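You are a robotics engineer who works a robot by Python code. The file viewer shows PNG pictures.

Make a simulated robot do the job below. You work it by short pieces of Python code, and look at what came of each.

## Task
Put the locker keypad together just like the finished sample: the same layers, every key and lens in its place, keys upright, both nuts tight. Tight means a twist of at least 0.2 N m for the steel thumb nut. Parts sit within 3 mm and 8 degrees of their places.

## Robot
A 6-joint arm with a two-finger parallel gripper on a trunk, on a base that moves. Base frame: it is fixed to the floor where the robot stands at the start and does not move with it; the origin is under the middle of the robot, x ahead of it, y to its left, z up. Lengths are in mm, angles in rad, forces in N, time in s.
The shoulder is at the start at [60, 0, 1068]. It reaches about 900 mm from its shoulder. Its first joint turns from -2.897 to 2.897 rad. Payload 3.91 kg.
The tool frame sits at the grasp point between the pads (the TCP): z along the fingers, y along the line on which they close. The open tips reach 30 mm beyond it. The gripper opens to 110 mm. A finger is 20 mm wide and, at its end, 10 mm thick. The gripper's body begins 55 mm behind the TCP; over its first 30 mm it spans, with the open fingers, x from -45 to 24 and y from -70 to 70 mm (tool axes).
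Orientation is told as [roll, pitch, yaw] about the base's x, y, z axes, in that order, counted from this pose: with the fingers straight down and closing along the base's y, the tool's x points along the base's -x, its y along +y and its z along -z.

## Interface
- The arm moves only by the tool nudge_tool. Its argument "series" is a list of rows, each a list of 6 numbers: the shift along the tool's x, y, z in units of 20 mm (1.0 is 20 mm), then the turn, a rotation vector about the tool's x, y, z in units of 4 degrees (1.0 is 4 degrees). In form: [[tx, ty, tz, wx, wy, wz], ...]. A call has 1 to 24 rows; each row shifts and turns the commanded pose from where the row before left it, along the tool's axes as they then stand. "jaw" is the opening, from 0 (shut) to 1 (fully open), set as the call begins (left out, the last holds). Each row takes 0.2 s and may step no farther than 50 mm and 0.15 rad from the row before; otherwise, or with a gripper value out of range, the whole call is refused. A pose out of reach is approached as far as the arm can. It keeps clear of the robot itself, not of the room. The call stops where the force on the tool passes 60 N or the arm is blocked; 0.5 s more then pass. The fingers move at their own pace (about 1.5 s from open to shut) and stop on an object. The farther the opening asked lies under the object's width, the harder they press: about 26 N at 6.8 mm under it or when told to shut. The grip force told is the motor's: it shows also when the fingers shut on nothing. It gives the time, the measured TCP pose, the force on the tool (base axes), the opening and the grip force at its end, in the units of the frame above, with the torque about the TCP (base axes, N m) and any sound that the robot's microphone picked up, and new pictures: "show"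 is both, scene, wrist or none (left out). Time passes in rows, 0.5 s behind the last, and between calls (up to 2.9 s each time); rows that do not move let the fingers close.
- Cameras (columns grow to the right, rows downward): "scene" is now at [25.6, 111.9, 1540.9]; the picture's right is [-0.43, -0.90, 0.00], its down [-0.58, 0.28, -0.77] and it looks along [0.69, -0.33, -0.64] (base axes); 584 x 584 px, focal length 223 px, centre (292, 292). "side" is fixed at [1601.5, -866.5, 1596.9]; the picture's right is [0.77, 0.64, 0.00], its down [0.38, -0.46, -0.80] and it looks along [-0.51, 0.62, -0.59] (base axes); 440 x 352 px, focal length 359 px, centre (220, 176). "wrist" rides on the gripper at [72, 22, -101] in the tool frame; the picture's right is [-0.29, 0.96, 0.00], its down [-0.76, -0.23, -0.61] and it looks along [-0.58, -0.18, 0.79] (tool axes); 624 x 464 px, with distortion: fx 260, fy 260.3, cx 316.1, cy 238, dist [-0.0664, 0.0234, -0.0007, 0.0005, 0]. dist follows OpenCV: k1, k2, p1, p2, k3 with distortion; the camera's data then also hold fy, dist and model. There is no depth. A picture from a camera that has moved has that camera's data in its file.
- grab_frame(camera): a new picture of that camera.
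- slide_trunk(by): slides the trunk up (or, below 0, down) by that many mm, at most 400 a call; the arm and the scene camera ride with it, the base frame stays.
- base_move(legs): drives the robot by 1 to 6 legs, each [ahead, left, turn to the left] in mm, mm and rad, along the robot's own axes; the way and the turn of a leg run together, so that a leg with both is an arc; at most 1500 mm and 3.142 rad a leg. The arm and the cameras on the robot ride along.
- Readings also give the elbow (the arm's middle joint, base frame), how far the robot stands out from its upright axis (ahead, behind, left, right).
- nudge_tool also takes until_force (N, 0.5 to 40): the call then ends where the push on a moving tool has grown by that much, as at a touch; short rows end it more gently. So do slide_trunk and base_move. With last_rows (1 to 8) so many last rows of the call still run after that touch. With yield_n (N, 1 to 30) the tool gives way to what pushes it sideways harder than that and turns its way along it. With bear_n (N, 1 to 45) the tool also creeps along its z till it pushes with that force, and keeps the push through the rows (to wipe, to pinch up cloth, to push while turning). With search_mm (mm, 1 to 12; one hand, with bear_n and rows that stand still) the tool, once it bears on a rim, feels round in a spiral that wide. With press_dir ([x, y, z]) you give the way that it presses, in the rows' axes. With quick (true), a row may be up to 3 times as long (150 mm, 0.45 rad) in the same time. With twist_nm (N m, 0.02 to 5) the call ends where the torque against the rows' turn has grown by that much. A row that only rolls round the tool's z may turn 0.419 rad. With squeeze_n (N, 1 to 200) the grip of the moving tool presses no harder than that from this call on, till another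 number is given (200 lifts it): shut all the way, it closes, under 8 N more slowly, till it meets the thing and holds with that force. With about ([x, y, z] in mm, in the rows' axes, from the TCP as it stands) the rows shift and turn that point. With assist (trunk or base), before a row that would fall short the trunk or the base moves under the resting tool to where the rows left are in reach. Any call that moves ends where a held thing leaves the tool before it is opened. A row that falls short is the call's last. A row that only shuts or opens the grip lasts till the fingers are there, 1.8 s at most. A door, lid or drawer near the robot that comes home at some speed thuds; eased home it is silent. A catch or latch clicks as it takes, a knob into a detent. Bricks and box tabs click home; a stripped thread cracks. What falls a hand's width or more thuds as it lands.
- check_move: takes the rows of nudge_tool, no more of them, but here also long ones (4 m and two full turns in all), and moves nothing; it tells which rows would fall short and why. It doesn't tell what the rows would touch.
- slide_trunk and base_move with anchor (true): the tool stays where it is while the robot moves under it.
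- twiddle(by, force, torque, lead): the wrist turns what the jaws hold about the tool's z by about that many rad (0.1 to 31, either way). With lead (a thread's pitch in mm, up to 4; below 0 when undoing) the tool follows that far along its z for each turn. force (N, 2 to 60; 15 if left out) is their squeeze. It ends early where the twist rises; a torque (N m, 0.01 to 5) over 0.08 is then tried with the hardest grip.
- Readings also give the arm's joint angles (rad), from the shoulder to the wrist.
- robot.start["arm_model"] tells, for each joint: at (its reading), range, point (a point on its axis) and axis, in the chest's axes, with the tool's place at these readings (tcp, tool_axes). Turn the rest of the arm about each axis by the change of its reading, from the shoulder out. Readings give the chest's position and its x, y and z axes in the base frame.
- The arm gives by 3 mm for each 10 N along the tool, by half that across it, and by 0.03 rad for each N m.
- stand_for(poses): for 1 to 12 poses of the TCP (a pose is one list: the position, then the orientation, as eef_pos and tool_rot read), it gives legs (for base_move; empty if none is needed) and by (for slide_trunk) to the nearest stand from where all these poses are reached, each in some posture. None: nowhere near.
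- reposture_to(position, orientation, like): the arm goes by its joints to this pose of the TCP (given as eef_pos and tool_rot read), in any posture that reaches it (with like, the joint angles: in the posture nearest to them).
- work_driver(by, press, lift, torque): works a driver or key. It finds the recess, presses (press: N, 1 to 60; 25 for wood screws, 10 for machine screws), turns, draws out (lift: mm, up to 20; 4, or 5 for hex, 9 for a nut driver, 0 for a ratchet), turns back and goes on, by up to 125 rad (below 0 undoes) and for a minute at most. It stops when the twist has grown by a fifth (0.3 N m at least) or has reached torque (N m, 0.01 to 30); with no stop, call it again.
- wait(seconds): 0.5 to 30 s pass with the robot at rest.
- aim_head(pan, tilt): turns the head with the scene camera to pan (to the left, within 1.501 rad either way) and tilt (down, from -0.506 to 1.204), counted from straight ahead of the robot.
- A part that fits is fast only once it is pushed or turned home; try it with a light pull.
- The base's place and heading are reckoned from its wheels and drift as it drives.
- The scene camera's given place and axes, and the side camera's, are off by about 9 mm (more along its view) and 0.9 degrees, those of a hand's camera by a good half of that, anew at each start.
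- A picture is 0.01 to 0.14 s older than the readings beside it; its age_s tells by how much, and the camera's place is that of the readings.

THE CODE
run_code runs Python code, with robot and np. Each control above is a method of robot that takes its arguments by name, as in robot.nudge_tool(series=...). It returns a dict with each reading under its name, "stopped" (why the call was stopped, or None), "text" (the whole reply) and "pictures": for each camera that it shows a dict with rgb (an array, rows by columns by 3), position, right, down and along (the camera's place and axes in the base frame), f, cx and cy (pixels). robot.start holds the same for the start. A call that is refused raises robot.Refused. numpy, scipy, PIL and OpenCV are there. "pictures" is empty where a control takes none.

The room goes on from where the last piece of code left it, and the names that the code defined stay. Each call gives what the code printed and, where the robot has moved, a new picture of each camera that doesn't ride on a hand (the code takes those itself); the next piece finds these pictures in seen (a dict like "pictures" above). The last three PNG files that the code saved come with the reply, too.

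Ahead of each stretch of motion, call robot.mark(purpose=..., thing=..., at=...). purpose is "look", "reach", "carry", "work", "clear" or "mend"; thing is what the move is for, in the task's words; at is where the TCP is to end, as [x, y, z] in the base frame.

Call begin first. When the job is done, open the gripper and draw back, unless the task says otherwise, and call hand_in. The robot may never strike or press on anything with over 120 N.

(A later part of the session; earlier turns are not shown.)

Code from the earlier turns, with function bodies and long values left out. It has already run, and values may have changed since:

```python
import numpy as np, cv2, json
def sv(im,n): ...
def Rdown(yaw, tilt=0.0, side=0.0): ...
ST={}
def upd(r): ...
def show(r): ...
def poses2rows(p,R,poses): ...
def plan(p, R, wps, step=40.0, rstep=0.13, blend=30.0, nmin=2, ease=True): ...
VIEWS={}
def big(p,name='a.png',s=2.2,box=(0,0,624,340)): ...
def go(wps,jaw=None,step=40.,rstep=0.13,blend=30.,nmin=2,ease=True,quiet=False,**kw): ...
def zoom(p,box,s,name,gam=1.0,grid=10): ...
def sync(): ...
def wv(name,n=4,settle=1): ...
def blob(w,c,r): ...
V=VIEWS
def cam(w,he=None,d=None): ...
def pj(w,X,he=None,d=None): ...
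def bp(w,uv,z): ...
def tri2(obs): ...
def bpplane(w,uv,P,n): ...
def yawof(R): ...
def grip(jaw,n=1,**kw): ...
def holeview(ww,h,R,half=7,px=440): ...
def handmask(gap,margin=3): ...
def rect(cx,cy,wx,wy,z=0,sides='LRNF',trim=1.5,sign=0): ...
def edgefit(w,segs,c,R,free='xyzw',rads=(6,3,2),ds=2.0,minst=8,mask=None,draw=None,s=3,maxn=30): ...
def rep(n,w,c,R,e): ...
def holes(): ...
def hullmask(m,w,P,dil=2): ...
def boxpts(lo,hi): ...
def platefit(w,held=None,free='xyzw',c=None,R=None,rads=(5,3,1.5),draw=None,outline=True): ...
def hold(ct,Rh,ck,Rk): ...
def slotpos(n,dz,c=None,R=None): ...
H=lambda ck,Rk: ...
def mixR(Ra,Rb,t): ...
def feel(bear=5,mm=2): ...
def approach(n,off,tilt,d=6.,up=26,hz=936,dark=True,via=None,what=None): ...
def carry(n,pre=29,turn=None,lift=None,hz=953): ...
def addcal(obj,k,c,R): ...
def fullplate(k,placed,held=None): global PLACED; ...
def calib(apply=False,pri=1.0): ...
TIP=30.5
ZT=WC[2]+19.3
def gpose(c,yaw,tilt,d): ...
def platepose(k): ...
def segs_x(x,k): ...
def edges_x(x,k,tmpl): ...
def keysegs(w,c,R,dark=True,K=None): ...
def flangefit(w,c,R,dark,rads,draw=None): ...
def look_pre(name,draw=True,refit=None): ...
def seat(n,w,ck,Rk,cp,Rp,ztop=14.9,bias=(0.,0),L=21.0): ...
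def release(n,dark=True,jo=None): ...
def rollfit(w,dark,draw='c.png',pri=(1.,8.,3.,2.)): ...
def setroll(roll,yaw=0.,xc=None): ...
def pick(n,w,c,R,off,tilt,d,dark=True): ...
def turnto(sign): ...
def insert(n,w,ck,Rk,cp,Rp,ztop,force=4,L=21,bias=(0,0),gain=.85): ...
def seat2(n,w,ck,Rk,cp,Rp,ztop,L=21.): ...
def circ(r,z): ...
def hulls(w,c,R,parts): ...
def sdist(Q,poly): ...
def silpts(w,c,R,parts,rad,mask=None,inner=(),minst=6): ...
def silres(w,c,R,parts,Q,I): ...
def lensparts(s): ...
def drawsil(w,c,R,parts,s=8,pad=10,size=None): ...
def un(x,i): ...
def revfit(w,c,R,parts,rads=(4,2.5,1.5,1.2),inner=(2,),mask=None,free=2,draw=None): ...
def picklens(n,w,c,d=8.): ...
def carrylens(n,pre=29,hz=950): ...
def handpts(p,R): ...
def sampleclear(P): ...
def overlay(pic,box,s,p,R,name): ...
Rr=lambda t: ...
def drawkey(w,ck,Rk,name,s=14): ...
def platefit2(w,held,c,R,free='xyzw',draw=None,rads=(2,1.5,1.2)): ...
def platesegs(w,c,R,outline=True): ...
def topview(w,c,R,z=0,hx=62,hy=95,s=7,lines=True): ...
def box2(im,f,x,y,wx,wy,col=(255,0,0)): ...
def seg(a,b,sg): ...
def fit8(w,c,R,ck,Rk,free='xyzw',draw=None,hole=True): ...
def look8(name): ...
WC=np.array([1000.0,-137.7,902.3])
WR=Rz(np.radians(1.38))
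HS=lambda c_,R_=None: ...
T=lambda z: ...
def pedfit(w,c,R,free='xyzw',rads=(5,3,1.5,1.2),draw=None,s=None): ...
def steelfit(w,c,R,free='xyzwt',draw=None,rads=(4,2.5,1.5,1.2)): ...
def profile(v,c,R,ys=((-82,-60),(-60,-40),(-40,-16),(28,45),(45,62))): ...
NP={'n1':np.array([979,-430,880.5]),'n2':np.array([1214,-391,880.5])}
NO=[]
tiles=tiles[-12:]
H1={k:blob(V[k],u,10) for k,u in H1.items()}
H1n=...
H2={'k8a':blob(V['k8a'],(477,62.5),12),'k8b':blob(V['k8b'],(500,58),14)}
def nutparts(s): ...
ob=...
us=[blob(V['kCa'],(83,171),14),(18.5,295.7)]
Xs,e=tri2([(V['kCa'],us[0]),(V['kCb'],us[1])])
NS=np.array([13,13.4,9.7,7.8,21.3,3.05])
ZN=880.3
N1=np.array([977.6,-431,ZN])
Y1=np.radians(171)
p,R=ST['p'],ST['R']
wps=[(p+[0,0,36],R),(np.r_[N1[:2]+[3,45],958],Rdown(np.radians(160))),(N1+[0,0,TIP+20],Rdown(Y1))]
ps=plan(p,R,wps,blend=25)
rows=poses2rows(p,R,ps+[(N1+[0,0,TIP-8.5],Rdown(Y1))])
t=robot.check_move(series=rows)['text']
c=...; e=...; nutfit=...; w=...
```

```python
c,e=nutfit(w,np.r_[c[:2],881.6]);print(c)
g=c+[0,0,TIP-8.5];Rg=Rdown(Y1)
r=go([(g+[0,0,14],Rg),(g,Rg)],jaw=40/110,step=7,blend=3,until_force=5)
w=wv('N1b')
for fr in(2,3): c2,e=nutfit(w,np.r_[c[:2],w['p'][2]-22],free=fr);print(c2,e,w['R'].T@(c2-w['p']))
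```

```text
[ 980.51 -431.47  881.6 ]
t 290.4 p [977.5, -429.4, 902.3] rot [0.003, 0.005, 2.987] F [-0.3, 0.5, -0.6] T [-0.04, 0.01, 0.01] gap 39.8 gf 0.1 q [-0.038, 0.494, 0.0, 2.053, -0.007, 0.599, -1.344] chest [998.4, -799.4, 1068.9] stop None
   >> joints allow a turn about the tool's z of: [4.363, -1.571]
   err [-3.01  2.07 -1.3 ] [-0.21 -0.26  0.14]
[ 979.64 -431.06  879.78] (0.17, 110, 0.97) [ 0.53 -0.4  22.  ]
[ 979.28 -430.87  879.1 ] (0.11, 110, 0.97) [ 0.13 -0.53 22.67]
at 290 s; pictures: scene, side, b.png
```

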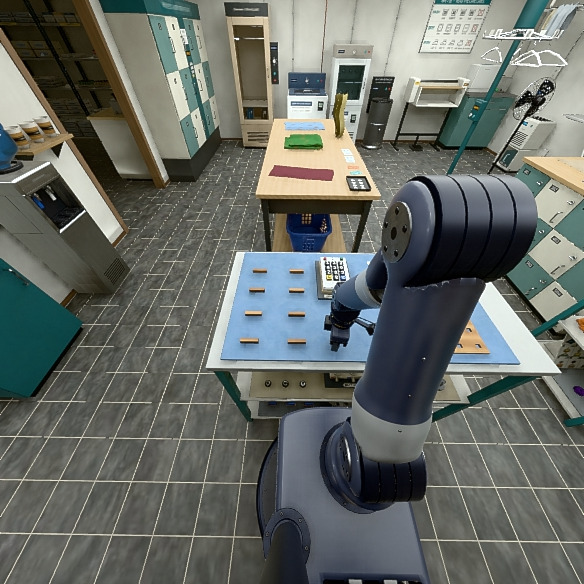

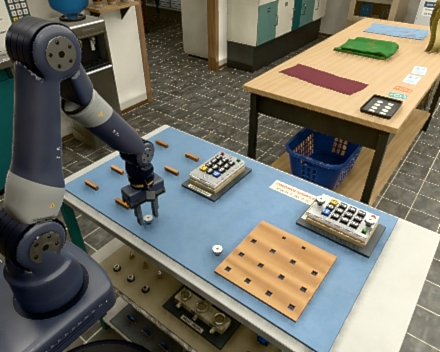

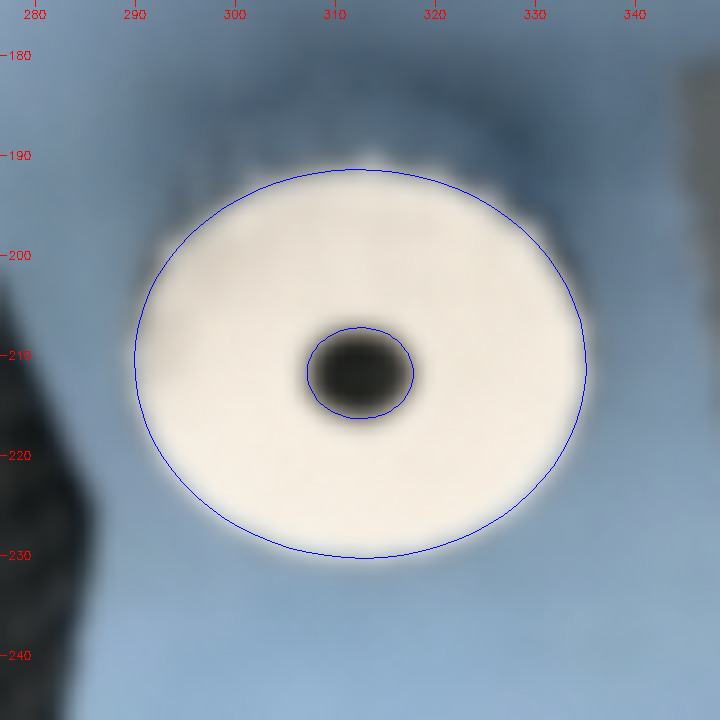

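```python
r=grip(17/110);w=wv('N1c')
def heldnut(w,z0=22.3):
    out=[]
    for fr in(2,3):
        c2,e=nutfit(w,w['p']+w['R']@[.3,0,z0],free=fr,mask=handmask(w['gap'],1),draw='c.png');out.append(w['R'].T@(c2-w['p']));print(e,out[-1])
    return out
o=heldnut(w);NT=(o[0]+o[1])/2;NRh=w['R'].T@np.eye(3)
S1=np.array([1000.0,-208.2,ZT]);S2=S1+142*np.array([np.cos(np.radians(91.42)),np.sin(np.radians(91.42)),0]);NH=22.
Y2=np.radians(250)
NPose=lambda top,yaw:(np.array(top,float)-Rdown(yaw)@NT,Rdown(yaw))
c=w['p']+w['R']@NT
wps=[NPose(c+[0,4,35],Y1),NPose([993,-290,958],np.radians(225)),NPose(S1+[0,-12,NH+21],np.radians(248)),NPose(S1+[0,0,NH+17],Y2)]
ps=plan(w['p'],w['R'],wps,blend=22);rows=poses2rows(w['p'],w['R'],ps);t=robot.check_move(series=rows)['text'];print(len(rows),t)
if 'every row is in reach' in t and 25<r['finger_gap']<28:
    robot.mark(purpose='carry',thing='thumb nut',at=NPose(S1+[0,0,NH-2],Y2)[0].tolist())
    go(wps,blend=22);w=wv('N1d');big(w)
```

```text
t 290.9 p [978.7, -431.3, 903.6] rot [0.003, 0.005, 2.987] F [-0.2, 0.4, 0.5] T [0.03, -0.01, 0.0] gap 24.9 gf 22.0 q [-0.038, 0.49, 0.0, 2.054, -0.009, 0.6, -1.344] chest [998.4, -799.5, 1068.9] stop None
   >> mean force: [0.27, 0.03, 0.24]
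   >> joints allow a turn about the tool's z of: [4.363, -1.571]
(0.12, 70, 0.94) [ 0.16  0.47 22.3 ]
(0.12, 70, 0.94) [-0.05  0.4  22.65]
13 every row is in reach
at 291 s; pictures: scene, side, c.png
```

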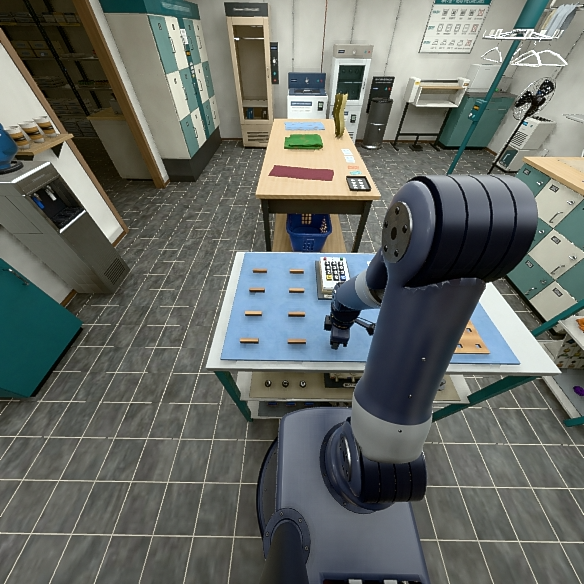

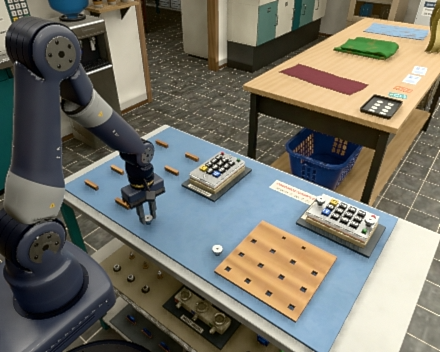

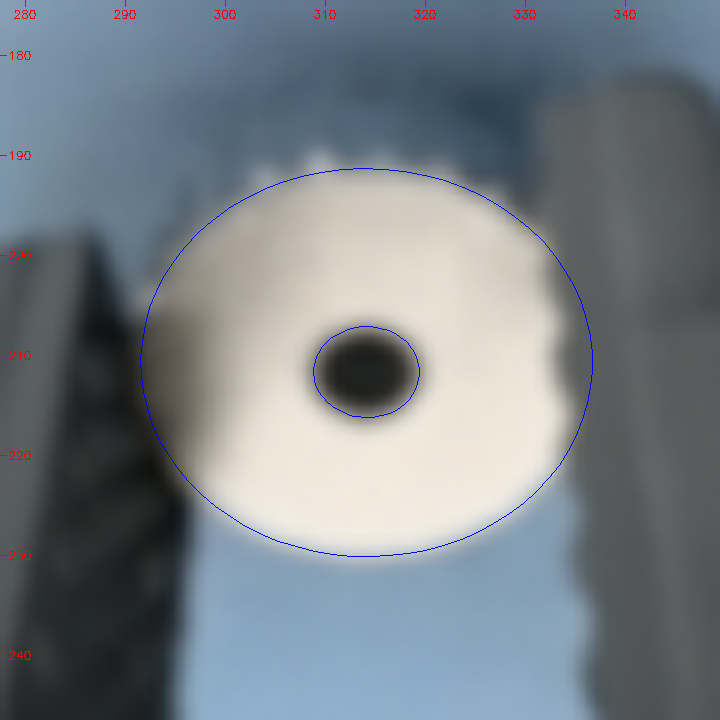

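```python
robot.mark(purpose='carry',thing='thumb nut',at=NPose(S1+[0,0,NH-2],Y2)[0].tolist())
go(wps,blend=22);w=wv('N1d');big(w)
o=heldnut(w)
u=pj(w,S1);print(u);zoom(w,(270,140,360,240),8,'b.png',gam=1.2)
```

```text
t 294.7 p [999.5, -206.3, 983.9] rot [0.0, 0.0, -1.922] F [0.4, 0.5, -0.8] T [0.0, 0.01, -0.01] gap 24.9 gf 21.8 q [0.03, 0.782, 0.0, 1.189, -0.002, 1.169, -2.793] chest [998.5, -799.0, 1068.9] stop None
   >> joints allow a turn about the tool's z of: [5.76, -0.175]
   err [-0.08  1.8   1.04] [ 0.    0.   -0.12]
(0.2, 70, 0.93) [ 0.12  0.39 22.3 ]
(0.14, 70, 0.94) [-0.31  0.25 23.05]
[315.18 184.03]
at 295 s; pictures: scene, side, a.png, c.png, b.png
```

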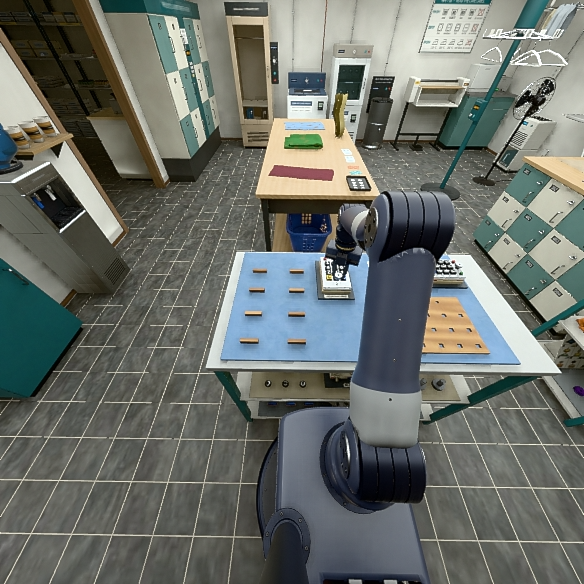

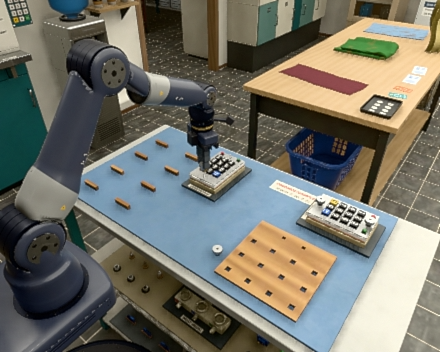

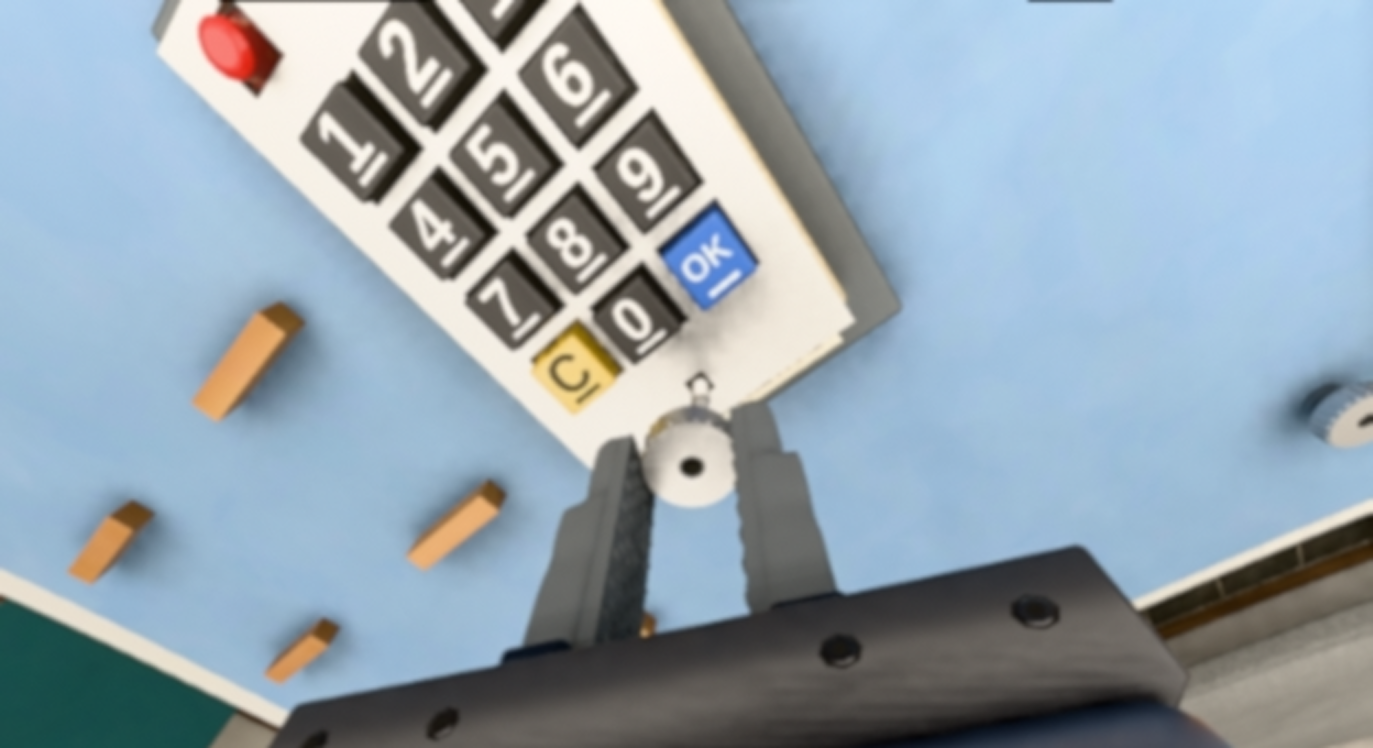

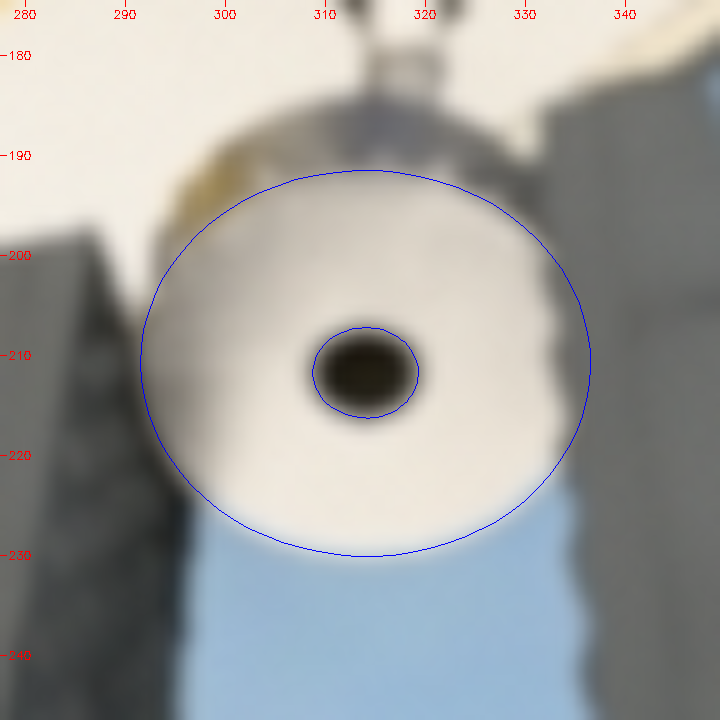

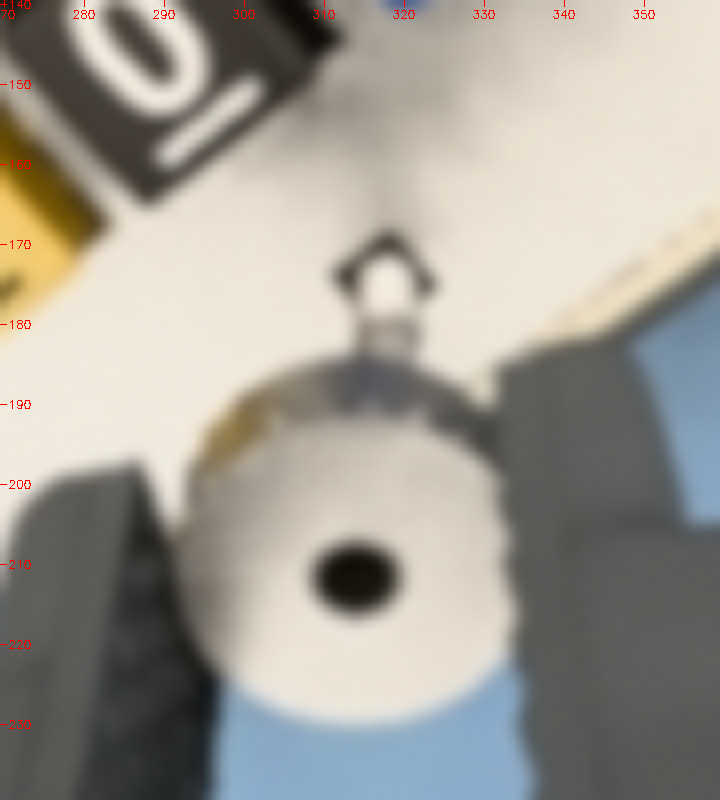

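```python
ZS=908.0
def steelfit2(w,c=None,R=None,free='xyzw',draw=None,held=True,nuts=(),rads=(5,3,2,1.5,1.2)):
    c=np.r_[WC[:2]+[0,.5],ZS] if c is None else c;R=WR if R is None else R
    for i,rad in enumerate(rads):
        m=handmask(w['gap'],3);o=(cam(w)[0]-c)@R
        if i>0:
            for x_,y_ in holes(): hullmask(m,w,(boxpts((-9.5,-9.5,8.9),(9.5,9.5,9.4))+[x_,y_,0])@R.T+c,1)
        for x_ in(-34,34): hullmask(m,w,(np.vstack([circ(5.7,0),circ(5.7,9.4)])+[x_,71,0])@R.T+c,1)
        for y_ in(-71,71): hullmask(m,w,(np.vstack([circ(3,2),circ(3,13.5)])+[0,y_,0])@R.T+c,0)
        for y_ in nuts: hullmask(m,w,(np.vstack([circ(8,0),circ(13.5,11),circ(13.5,22)])+[0,y_,0])@R.T+c,2)
        if held: hullmask(m,w,(np.vstack([circ(13.5,0),circ(13.5,10),circ(8,22)])+NT)@w['R'].T+w['p'],2)
        s=[]
        if o[0]>-45: s+=rect(0,0,104,168,sides='L',sign=-1,trim=3)
        if o[0]<45: s+=rect(0,0,104,168,sides='R',sign=-1,trim=3)
        if o[1]<75: s+=rect(0,0,104,168,sides='F',sign=-1,trim=3)
        for x_,y_ in holes():
            sd=('L' if o[0]<x_+25 else '')+('R' if o[0]>x_-25 else '')+('N' if o[1]<y_+25 else '')+('F' if o[1]>y_-25 else '')
            s+=rect(x_,y_,22,22,sides=sd,sign=1,trim=2.5)
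        c,R,e=edgefit(w,s,c,R,free if i else 'xy',rads=(rad,),mask=m,draw=draw if i==len(rads)-1 else None,maxn=24,minst=12)
    return c,R,e
for fr in('xyzwt','xyzw'):
    cs,Rs,e=steelfit2(w,free=fr,draw='b.png');rep(fr,w,cs,Rs,e)
st=cs+Rs@[0,-71,0];print('hole',st,'nut axis',w['p']+w['R']@(NT+[0,0,NH]))
im=holeview(w,st,Rs,12,600)
for t in(-3.55,3.55):
    a_=int((t+12)*25);cv2.line(im,(a_,0),(a_,600),(0,255,0),1);cv2.line(im,(0,a_),(600,a_),(0,255,0),1)
sv(im,'c.png')
sv(drawsil(w,st,np.eye(3),[[(3,0),(3,12.5),(2.15,13.4)],[(2.15,13.4)],[(3,0)]],20,size=16),'a.png')
```

```text
xyzwt [1000.63 -137.1   908.79] yaw 91.29 n [-0.0016, 0.0045] (0.08, 206, 1.0) in tool [ 65.3  -23.54  74.67]
xyzw [1000.6  -137.1   908.61] yaw 91.26 n [0.0, 0.0] (0.09, 207, 1.0) in tool [ 65.28 -23.57  74.85]
hole [1002.16 -208.08  908.61] nut axis [1000.63 -206.59  939.  ]
at 295 s; pictures: b.png, c.png, a.png
```

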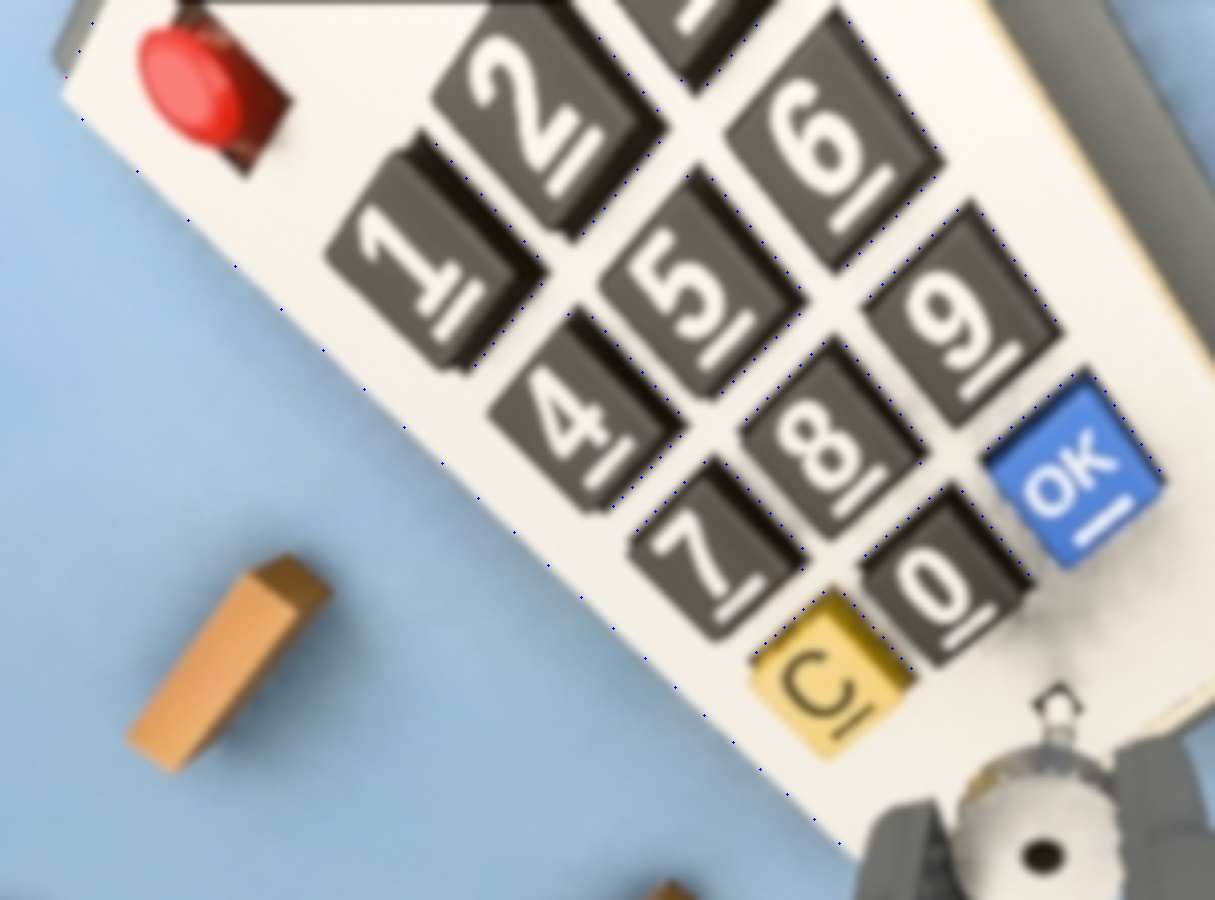

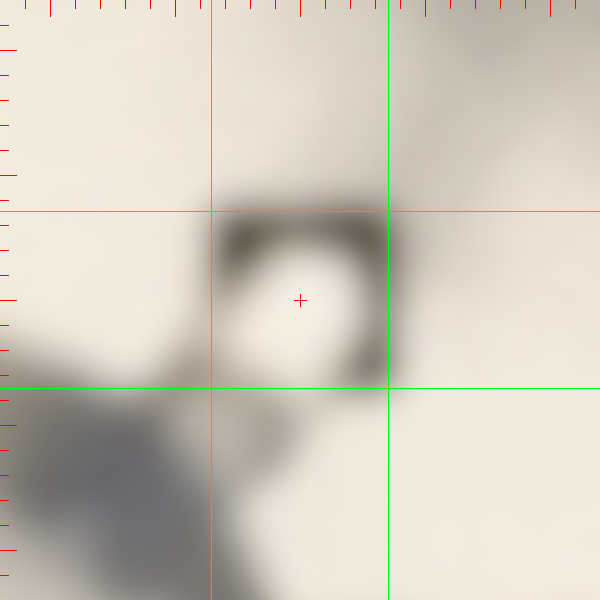

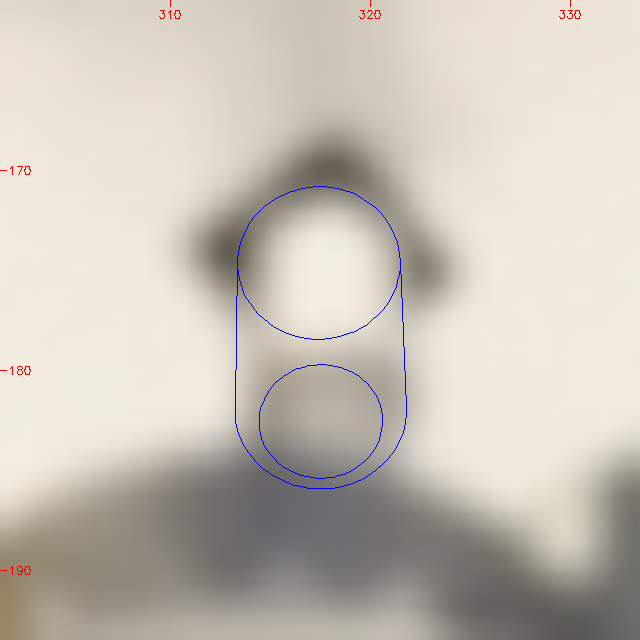

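```python
stud=st+Rs@[.25,-.3,0];NT=np.array([0,.33,22.6]);Y2=yawof(w['R'])-np.pi/2
T=lambda h:NPose(stud+[0,0,13.4+NH+h],Y2)
hs=[11,6,3,1.5,0,-1.5,-3,-4.5,-6]
r=upd(robot.nudge_tool(series=poses2rows(w['p'],w['R'],[T(h) for h in hs]),until_force=4));show(r)
def nutlook(name,y=-71,nuts=(),off=(.25,-.3),held=True):
    w=wv(name);cs,Rs,e=steelfit2(w,draw='b.png',nuts=tuple(nuts)+(y,),held=held);s=cs+Rs@[off[0],y+off[1],0]
    top=w['p']+w['R']@NT;ax=w['p']+w['R']@(NT+[0,0,NH])
    c2,e2=nutfit(w,top,free=2,mask=handmask(w['gap'],1),draw=None);c3,e3=nutfit(w,top,free=3,mask=handmask(w['gap'],1),draw='c.png')
    print('steel',cs,e,'| stud in tool',w['R'].T@(s-w['p']),'| TCP over steel %.2f'%(w['p'][2]-cs[2]),'| nut in tool',w['R'].T@(c2-w['p']),w['R'].T@(c3-w['p']),e3,'nut top over steel %.2f'%(c3[2]-cs[2]),'top rel stud',(c3-s)[:2])
    big(w);return w,cs,Rs,s
w,cs,Rs,s=nutlook('N1e')
```

```text
t 296.8 p [999.5, -206.4, 960.5] rot [0.002, 0.0, -1.922] F [1.3, 0.6, -0.3] T [0.01, -0.04, 0.03] gap 24.9 gf 21.8 q [0.031, 0.81, 0.0, 1.216, -0.003, 1.114, -2.794] chest [999.4, -798.1, 1068.3] stop None
   >> joints allow a turn about the tool's z of: [5.76, -0.175]
steel [ 998.65 -137.36  907.03] (0.12, 197, 0.99) | stud in tool [-0.04  0.19 53.24] | TCP over steel 53.24 | nut in tool [-0.03  0.3  22.6 ] [-0.33  0.21 23.11] (0.16, 70, 0.94) nut top over steel 30.13 top rel stud [-0.14 -0.25]
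at 297 s; pictures: scene, side, b.png, c.png, a.png
```

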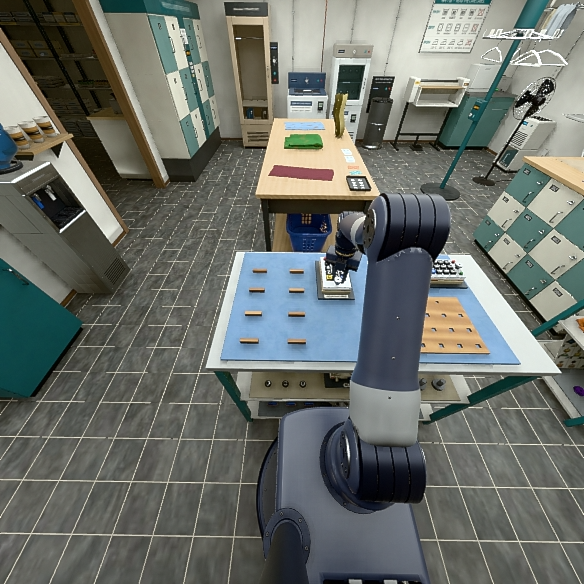

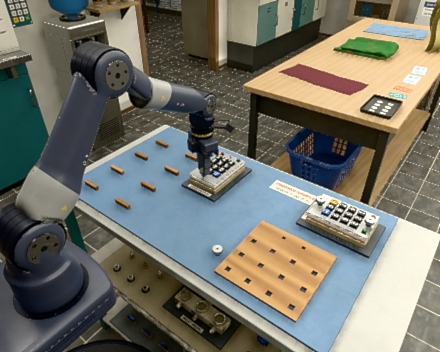

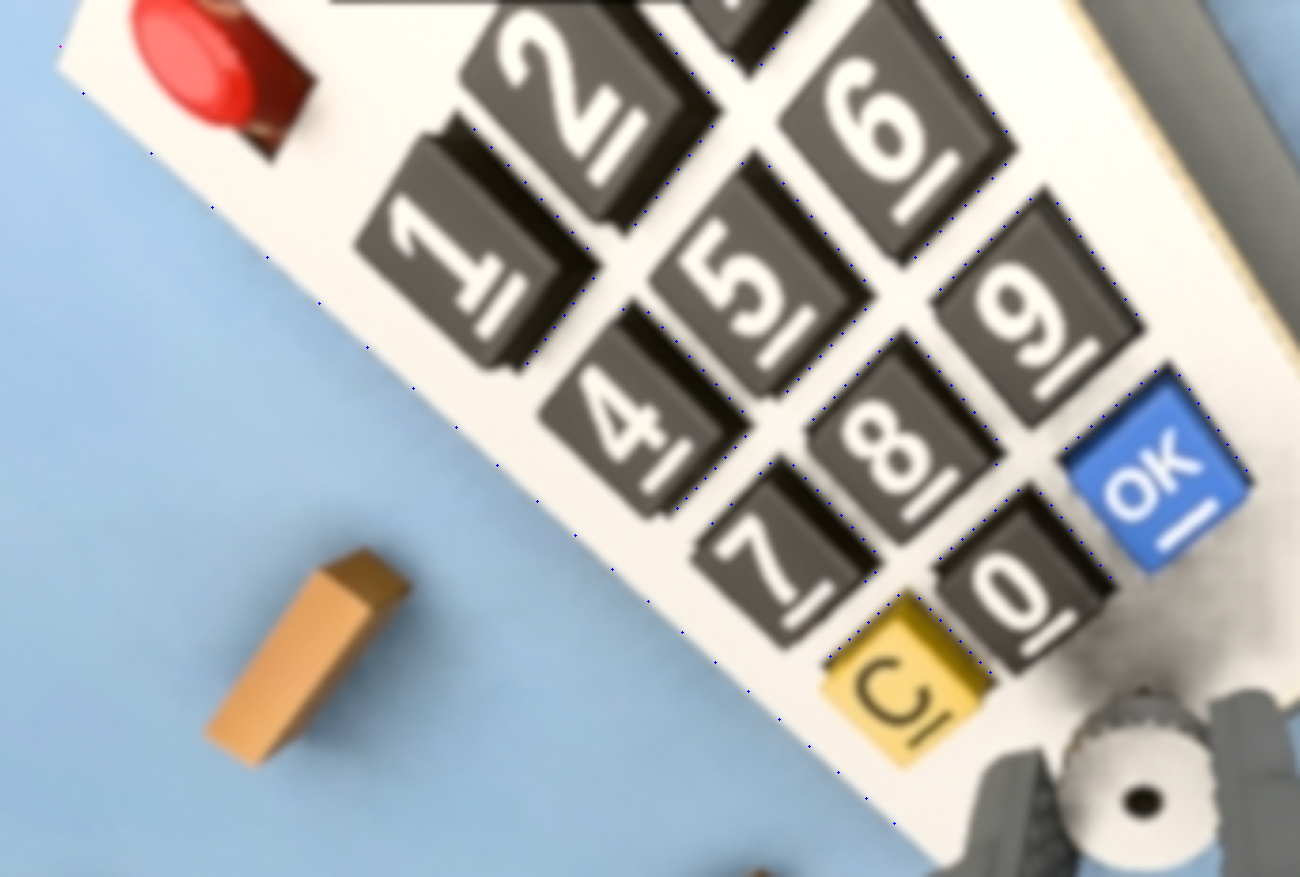

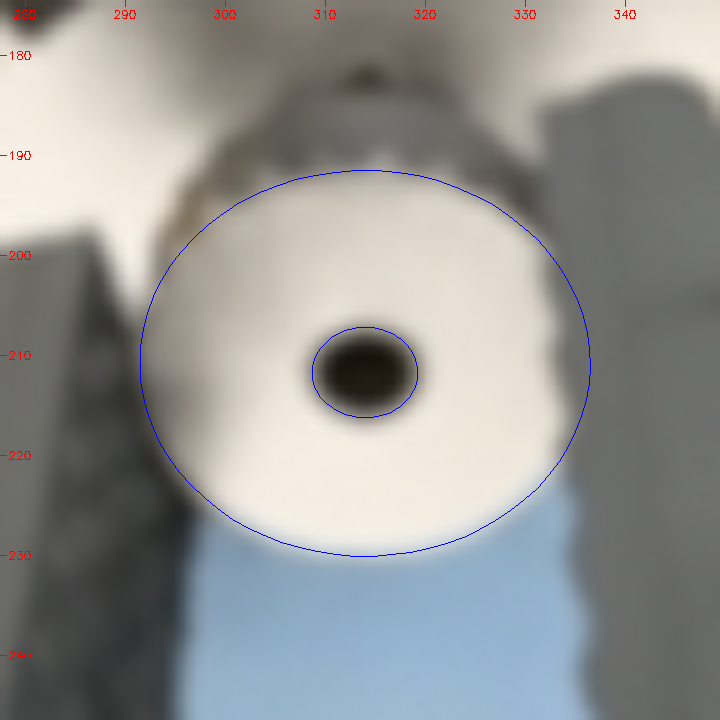

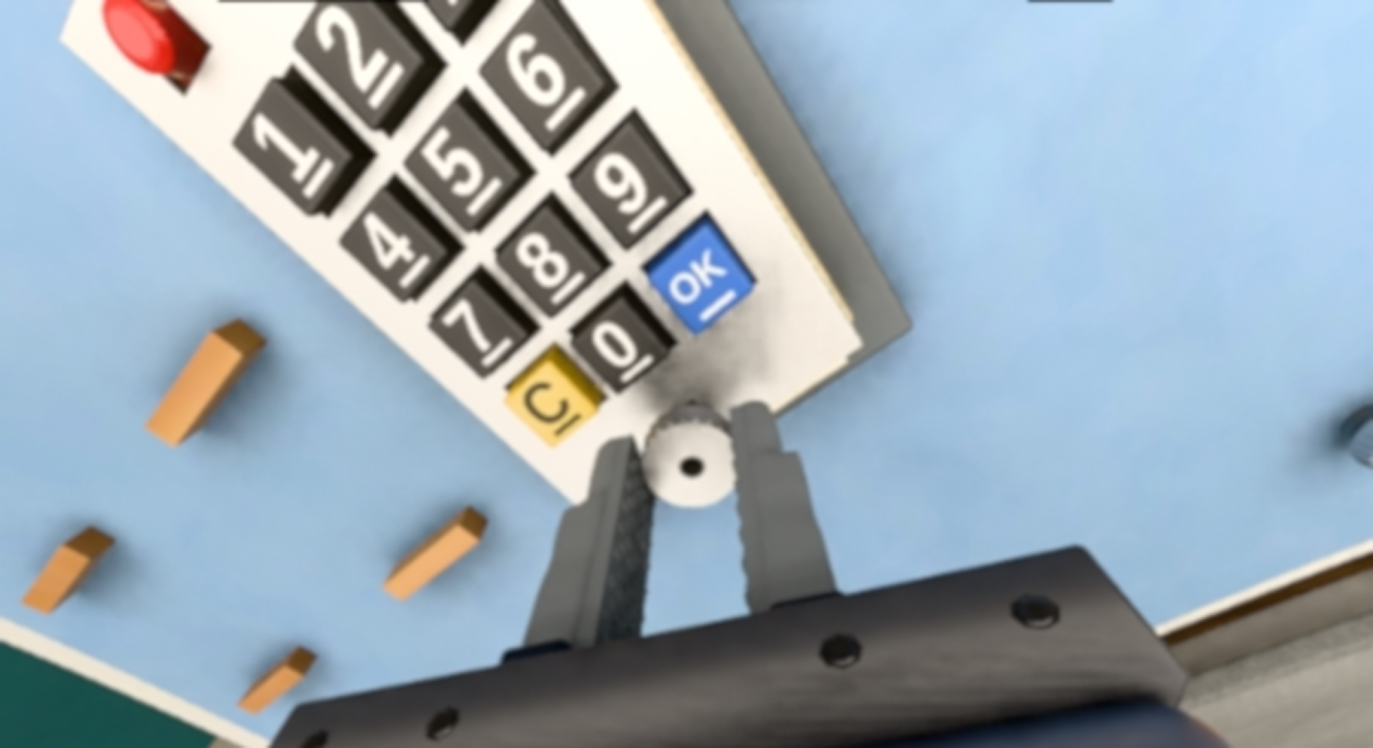

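```python
r=upd(robot.nudge_tool(series=[[0,0,1.2/20,0,0,0]]*7,until_force=3));show(r)
w,cs,Rs,s=nutlook('N1f')
```

```text
t 298.0 p [1000.4, -206.1, 957.4] rot [0.002, 0.0, -1.922] F [1.0, 1.1, -1.1] T [0.01, -0.01, 0.01] gap 25.2 gf 21.2 q [0.031, 0.815, 0.0, 1.216, -0.003, 1.108, -2.794] chest [999.4, -798.2, 1068.3] stop stopped in row 4: the force on the tool changed by as much as was asked; the commanded pose now lies on the row's line, as far along as the tool got
   >> joints allow a turn about the tool's z of: [5.76, -0.175]
   >> stopped in row 4: the force on the tool changed by as much as was asked; the commanded pose now lies on the row's line, as far along as the tool got
steel [ 999.87 -137.12  907.77] (0.11, 200, 0.99) | stud in tool [-0.47  0.01 49.82] | TCP over steel 49.82 | nut in tool [ 0.49  0.35 22.6 ] [ 0.49  0.35 22.6 ] (0.13, 72, 0.86) nut top over steel 27.22 top rel stud [0.58 0.79]
at 298 s; pictures: scene, side, b.png, c.png, a.png
```

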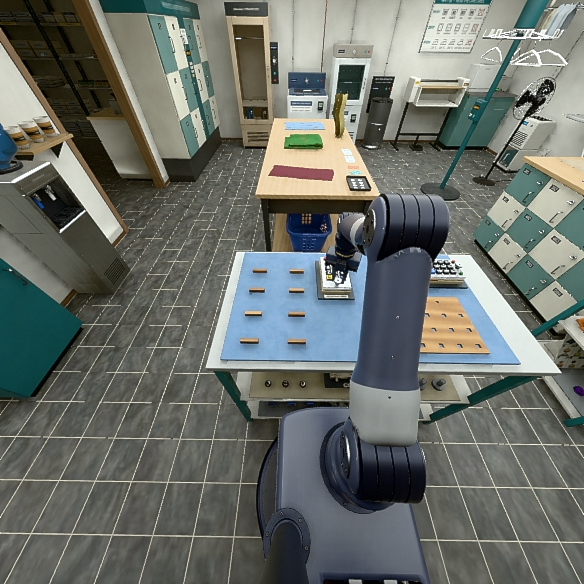

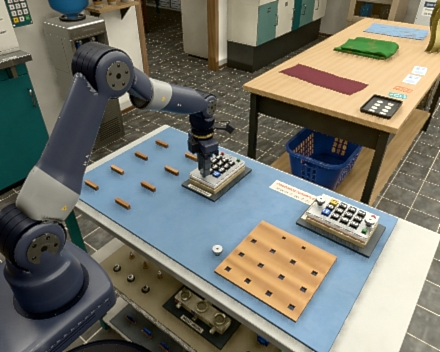

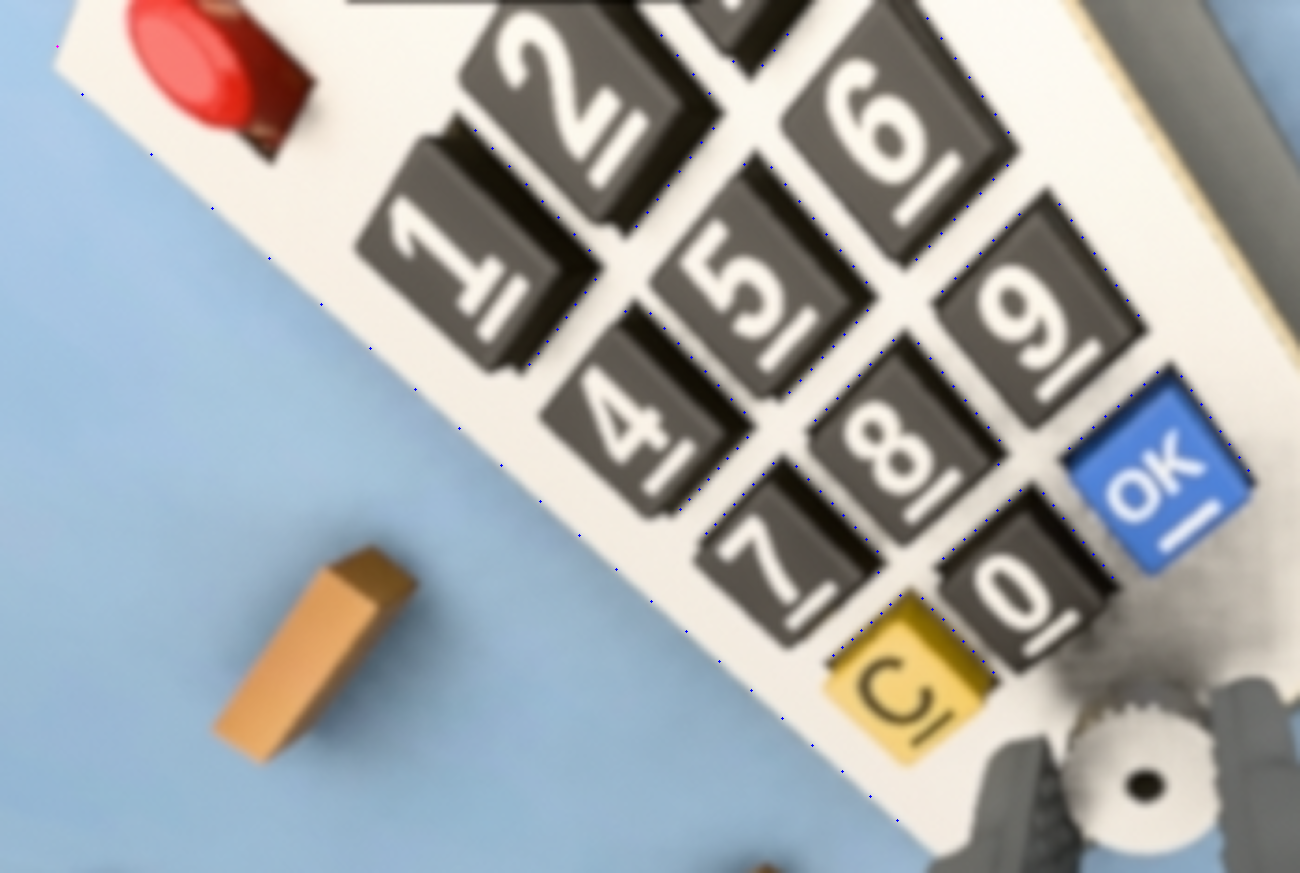

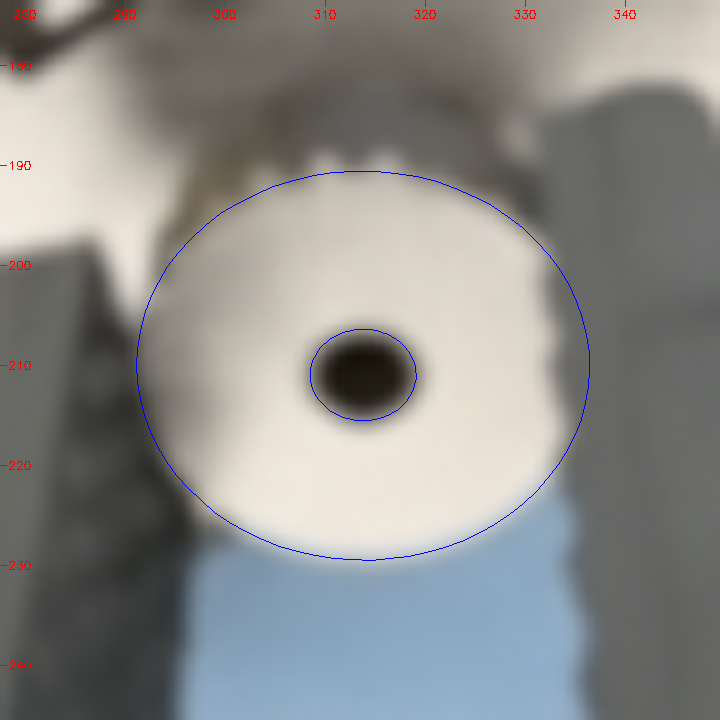

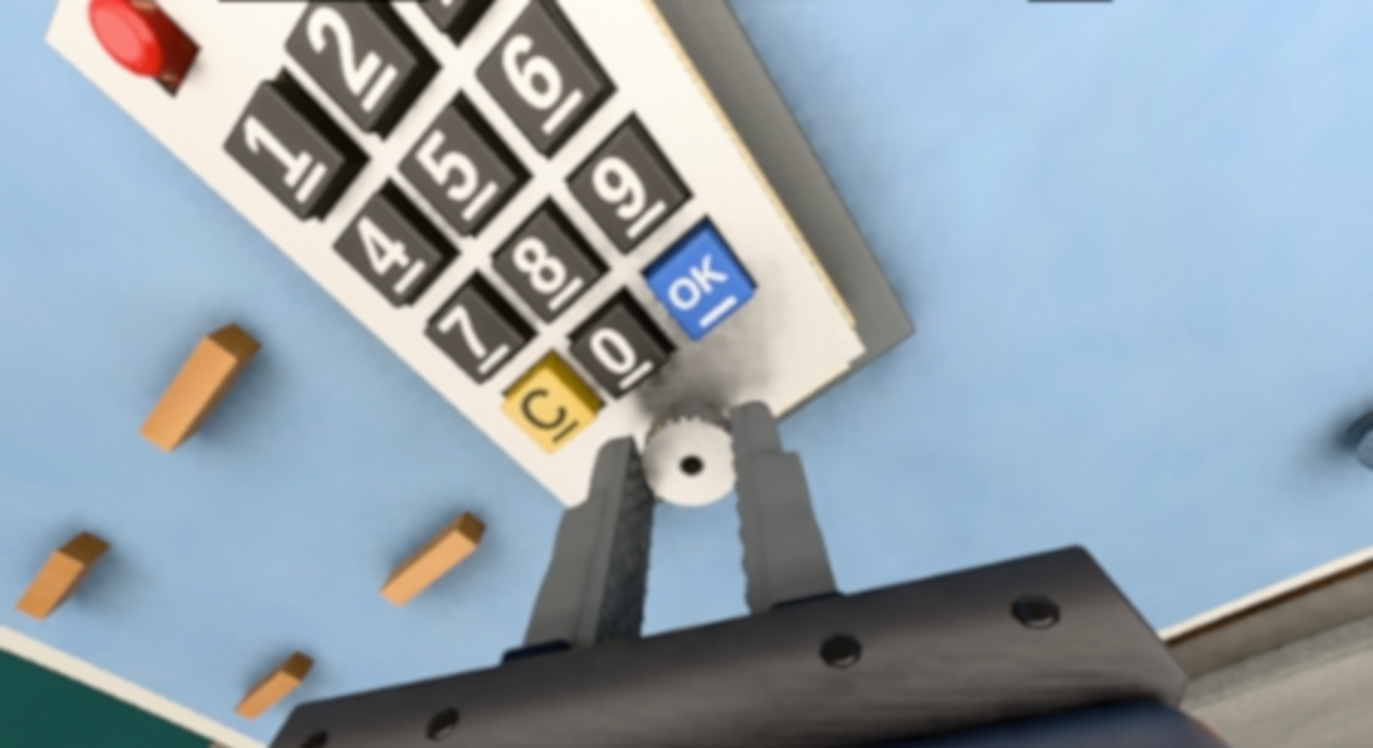

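```python
robot.mark(purpose='work',thing='thumb nut',at=(ST['p']-[0,0,5]).tolist())
rows=[[0,0,0,0,0,3.0]]+[[0,0,0,0,0,5.9]]*12+[[0,0,0,0,0,3.0]]
r=upd(robot.nudge_tool(series=rows,bear_n=4,twist_nm=0.2));show(r)
w,cs,Rs,s=nutlook('N1g')
```

```text
t 301.6 p [999.7, -206.3, 956.6] rot [0.0, 0.006, -1.003] F [-1.4, -0.7, 4.7] T [-0.02, 0.0, 0.07] gap 25.2 gf 21.0 q [0.035, 0.815, 0.0, 1.22, 0.007, 1.101, 2.562] chest [999.2, -798.4, 1068.3] stop None
   >> joints allow a turn about the tool's z of: [0.349, -5.585]
steel [1001.09 -137.41  907.39] (0.1, 188, 0.96) | stud in tool [-0.65  0.38 48.98] | TCP over steel 48.98 | nut in tool [ 0.6   0.36 22.6 ] [ 0.12  0.2  23.41] (0.14, 71, 0.83) nut top over steel 25.57 top rel stud [-0.45  0.51]
at 302 s; pictures: scene, side, b.png, c.png, a.png
```

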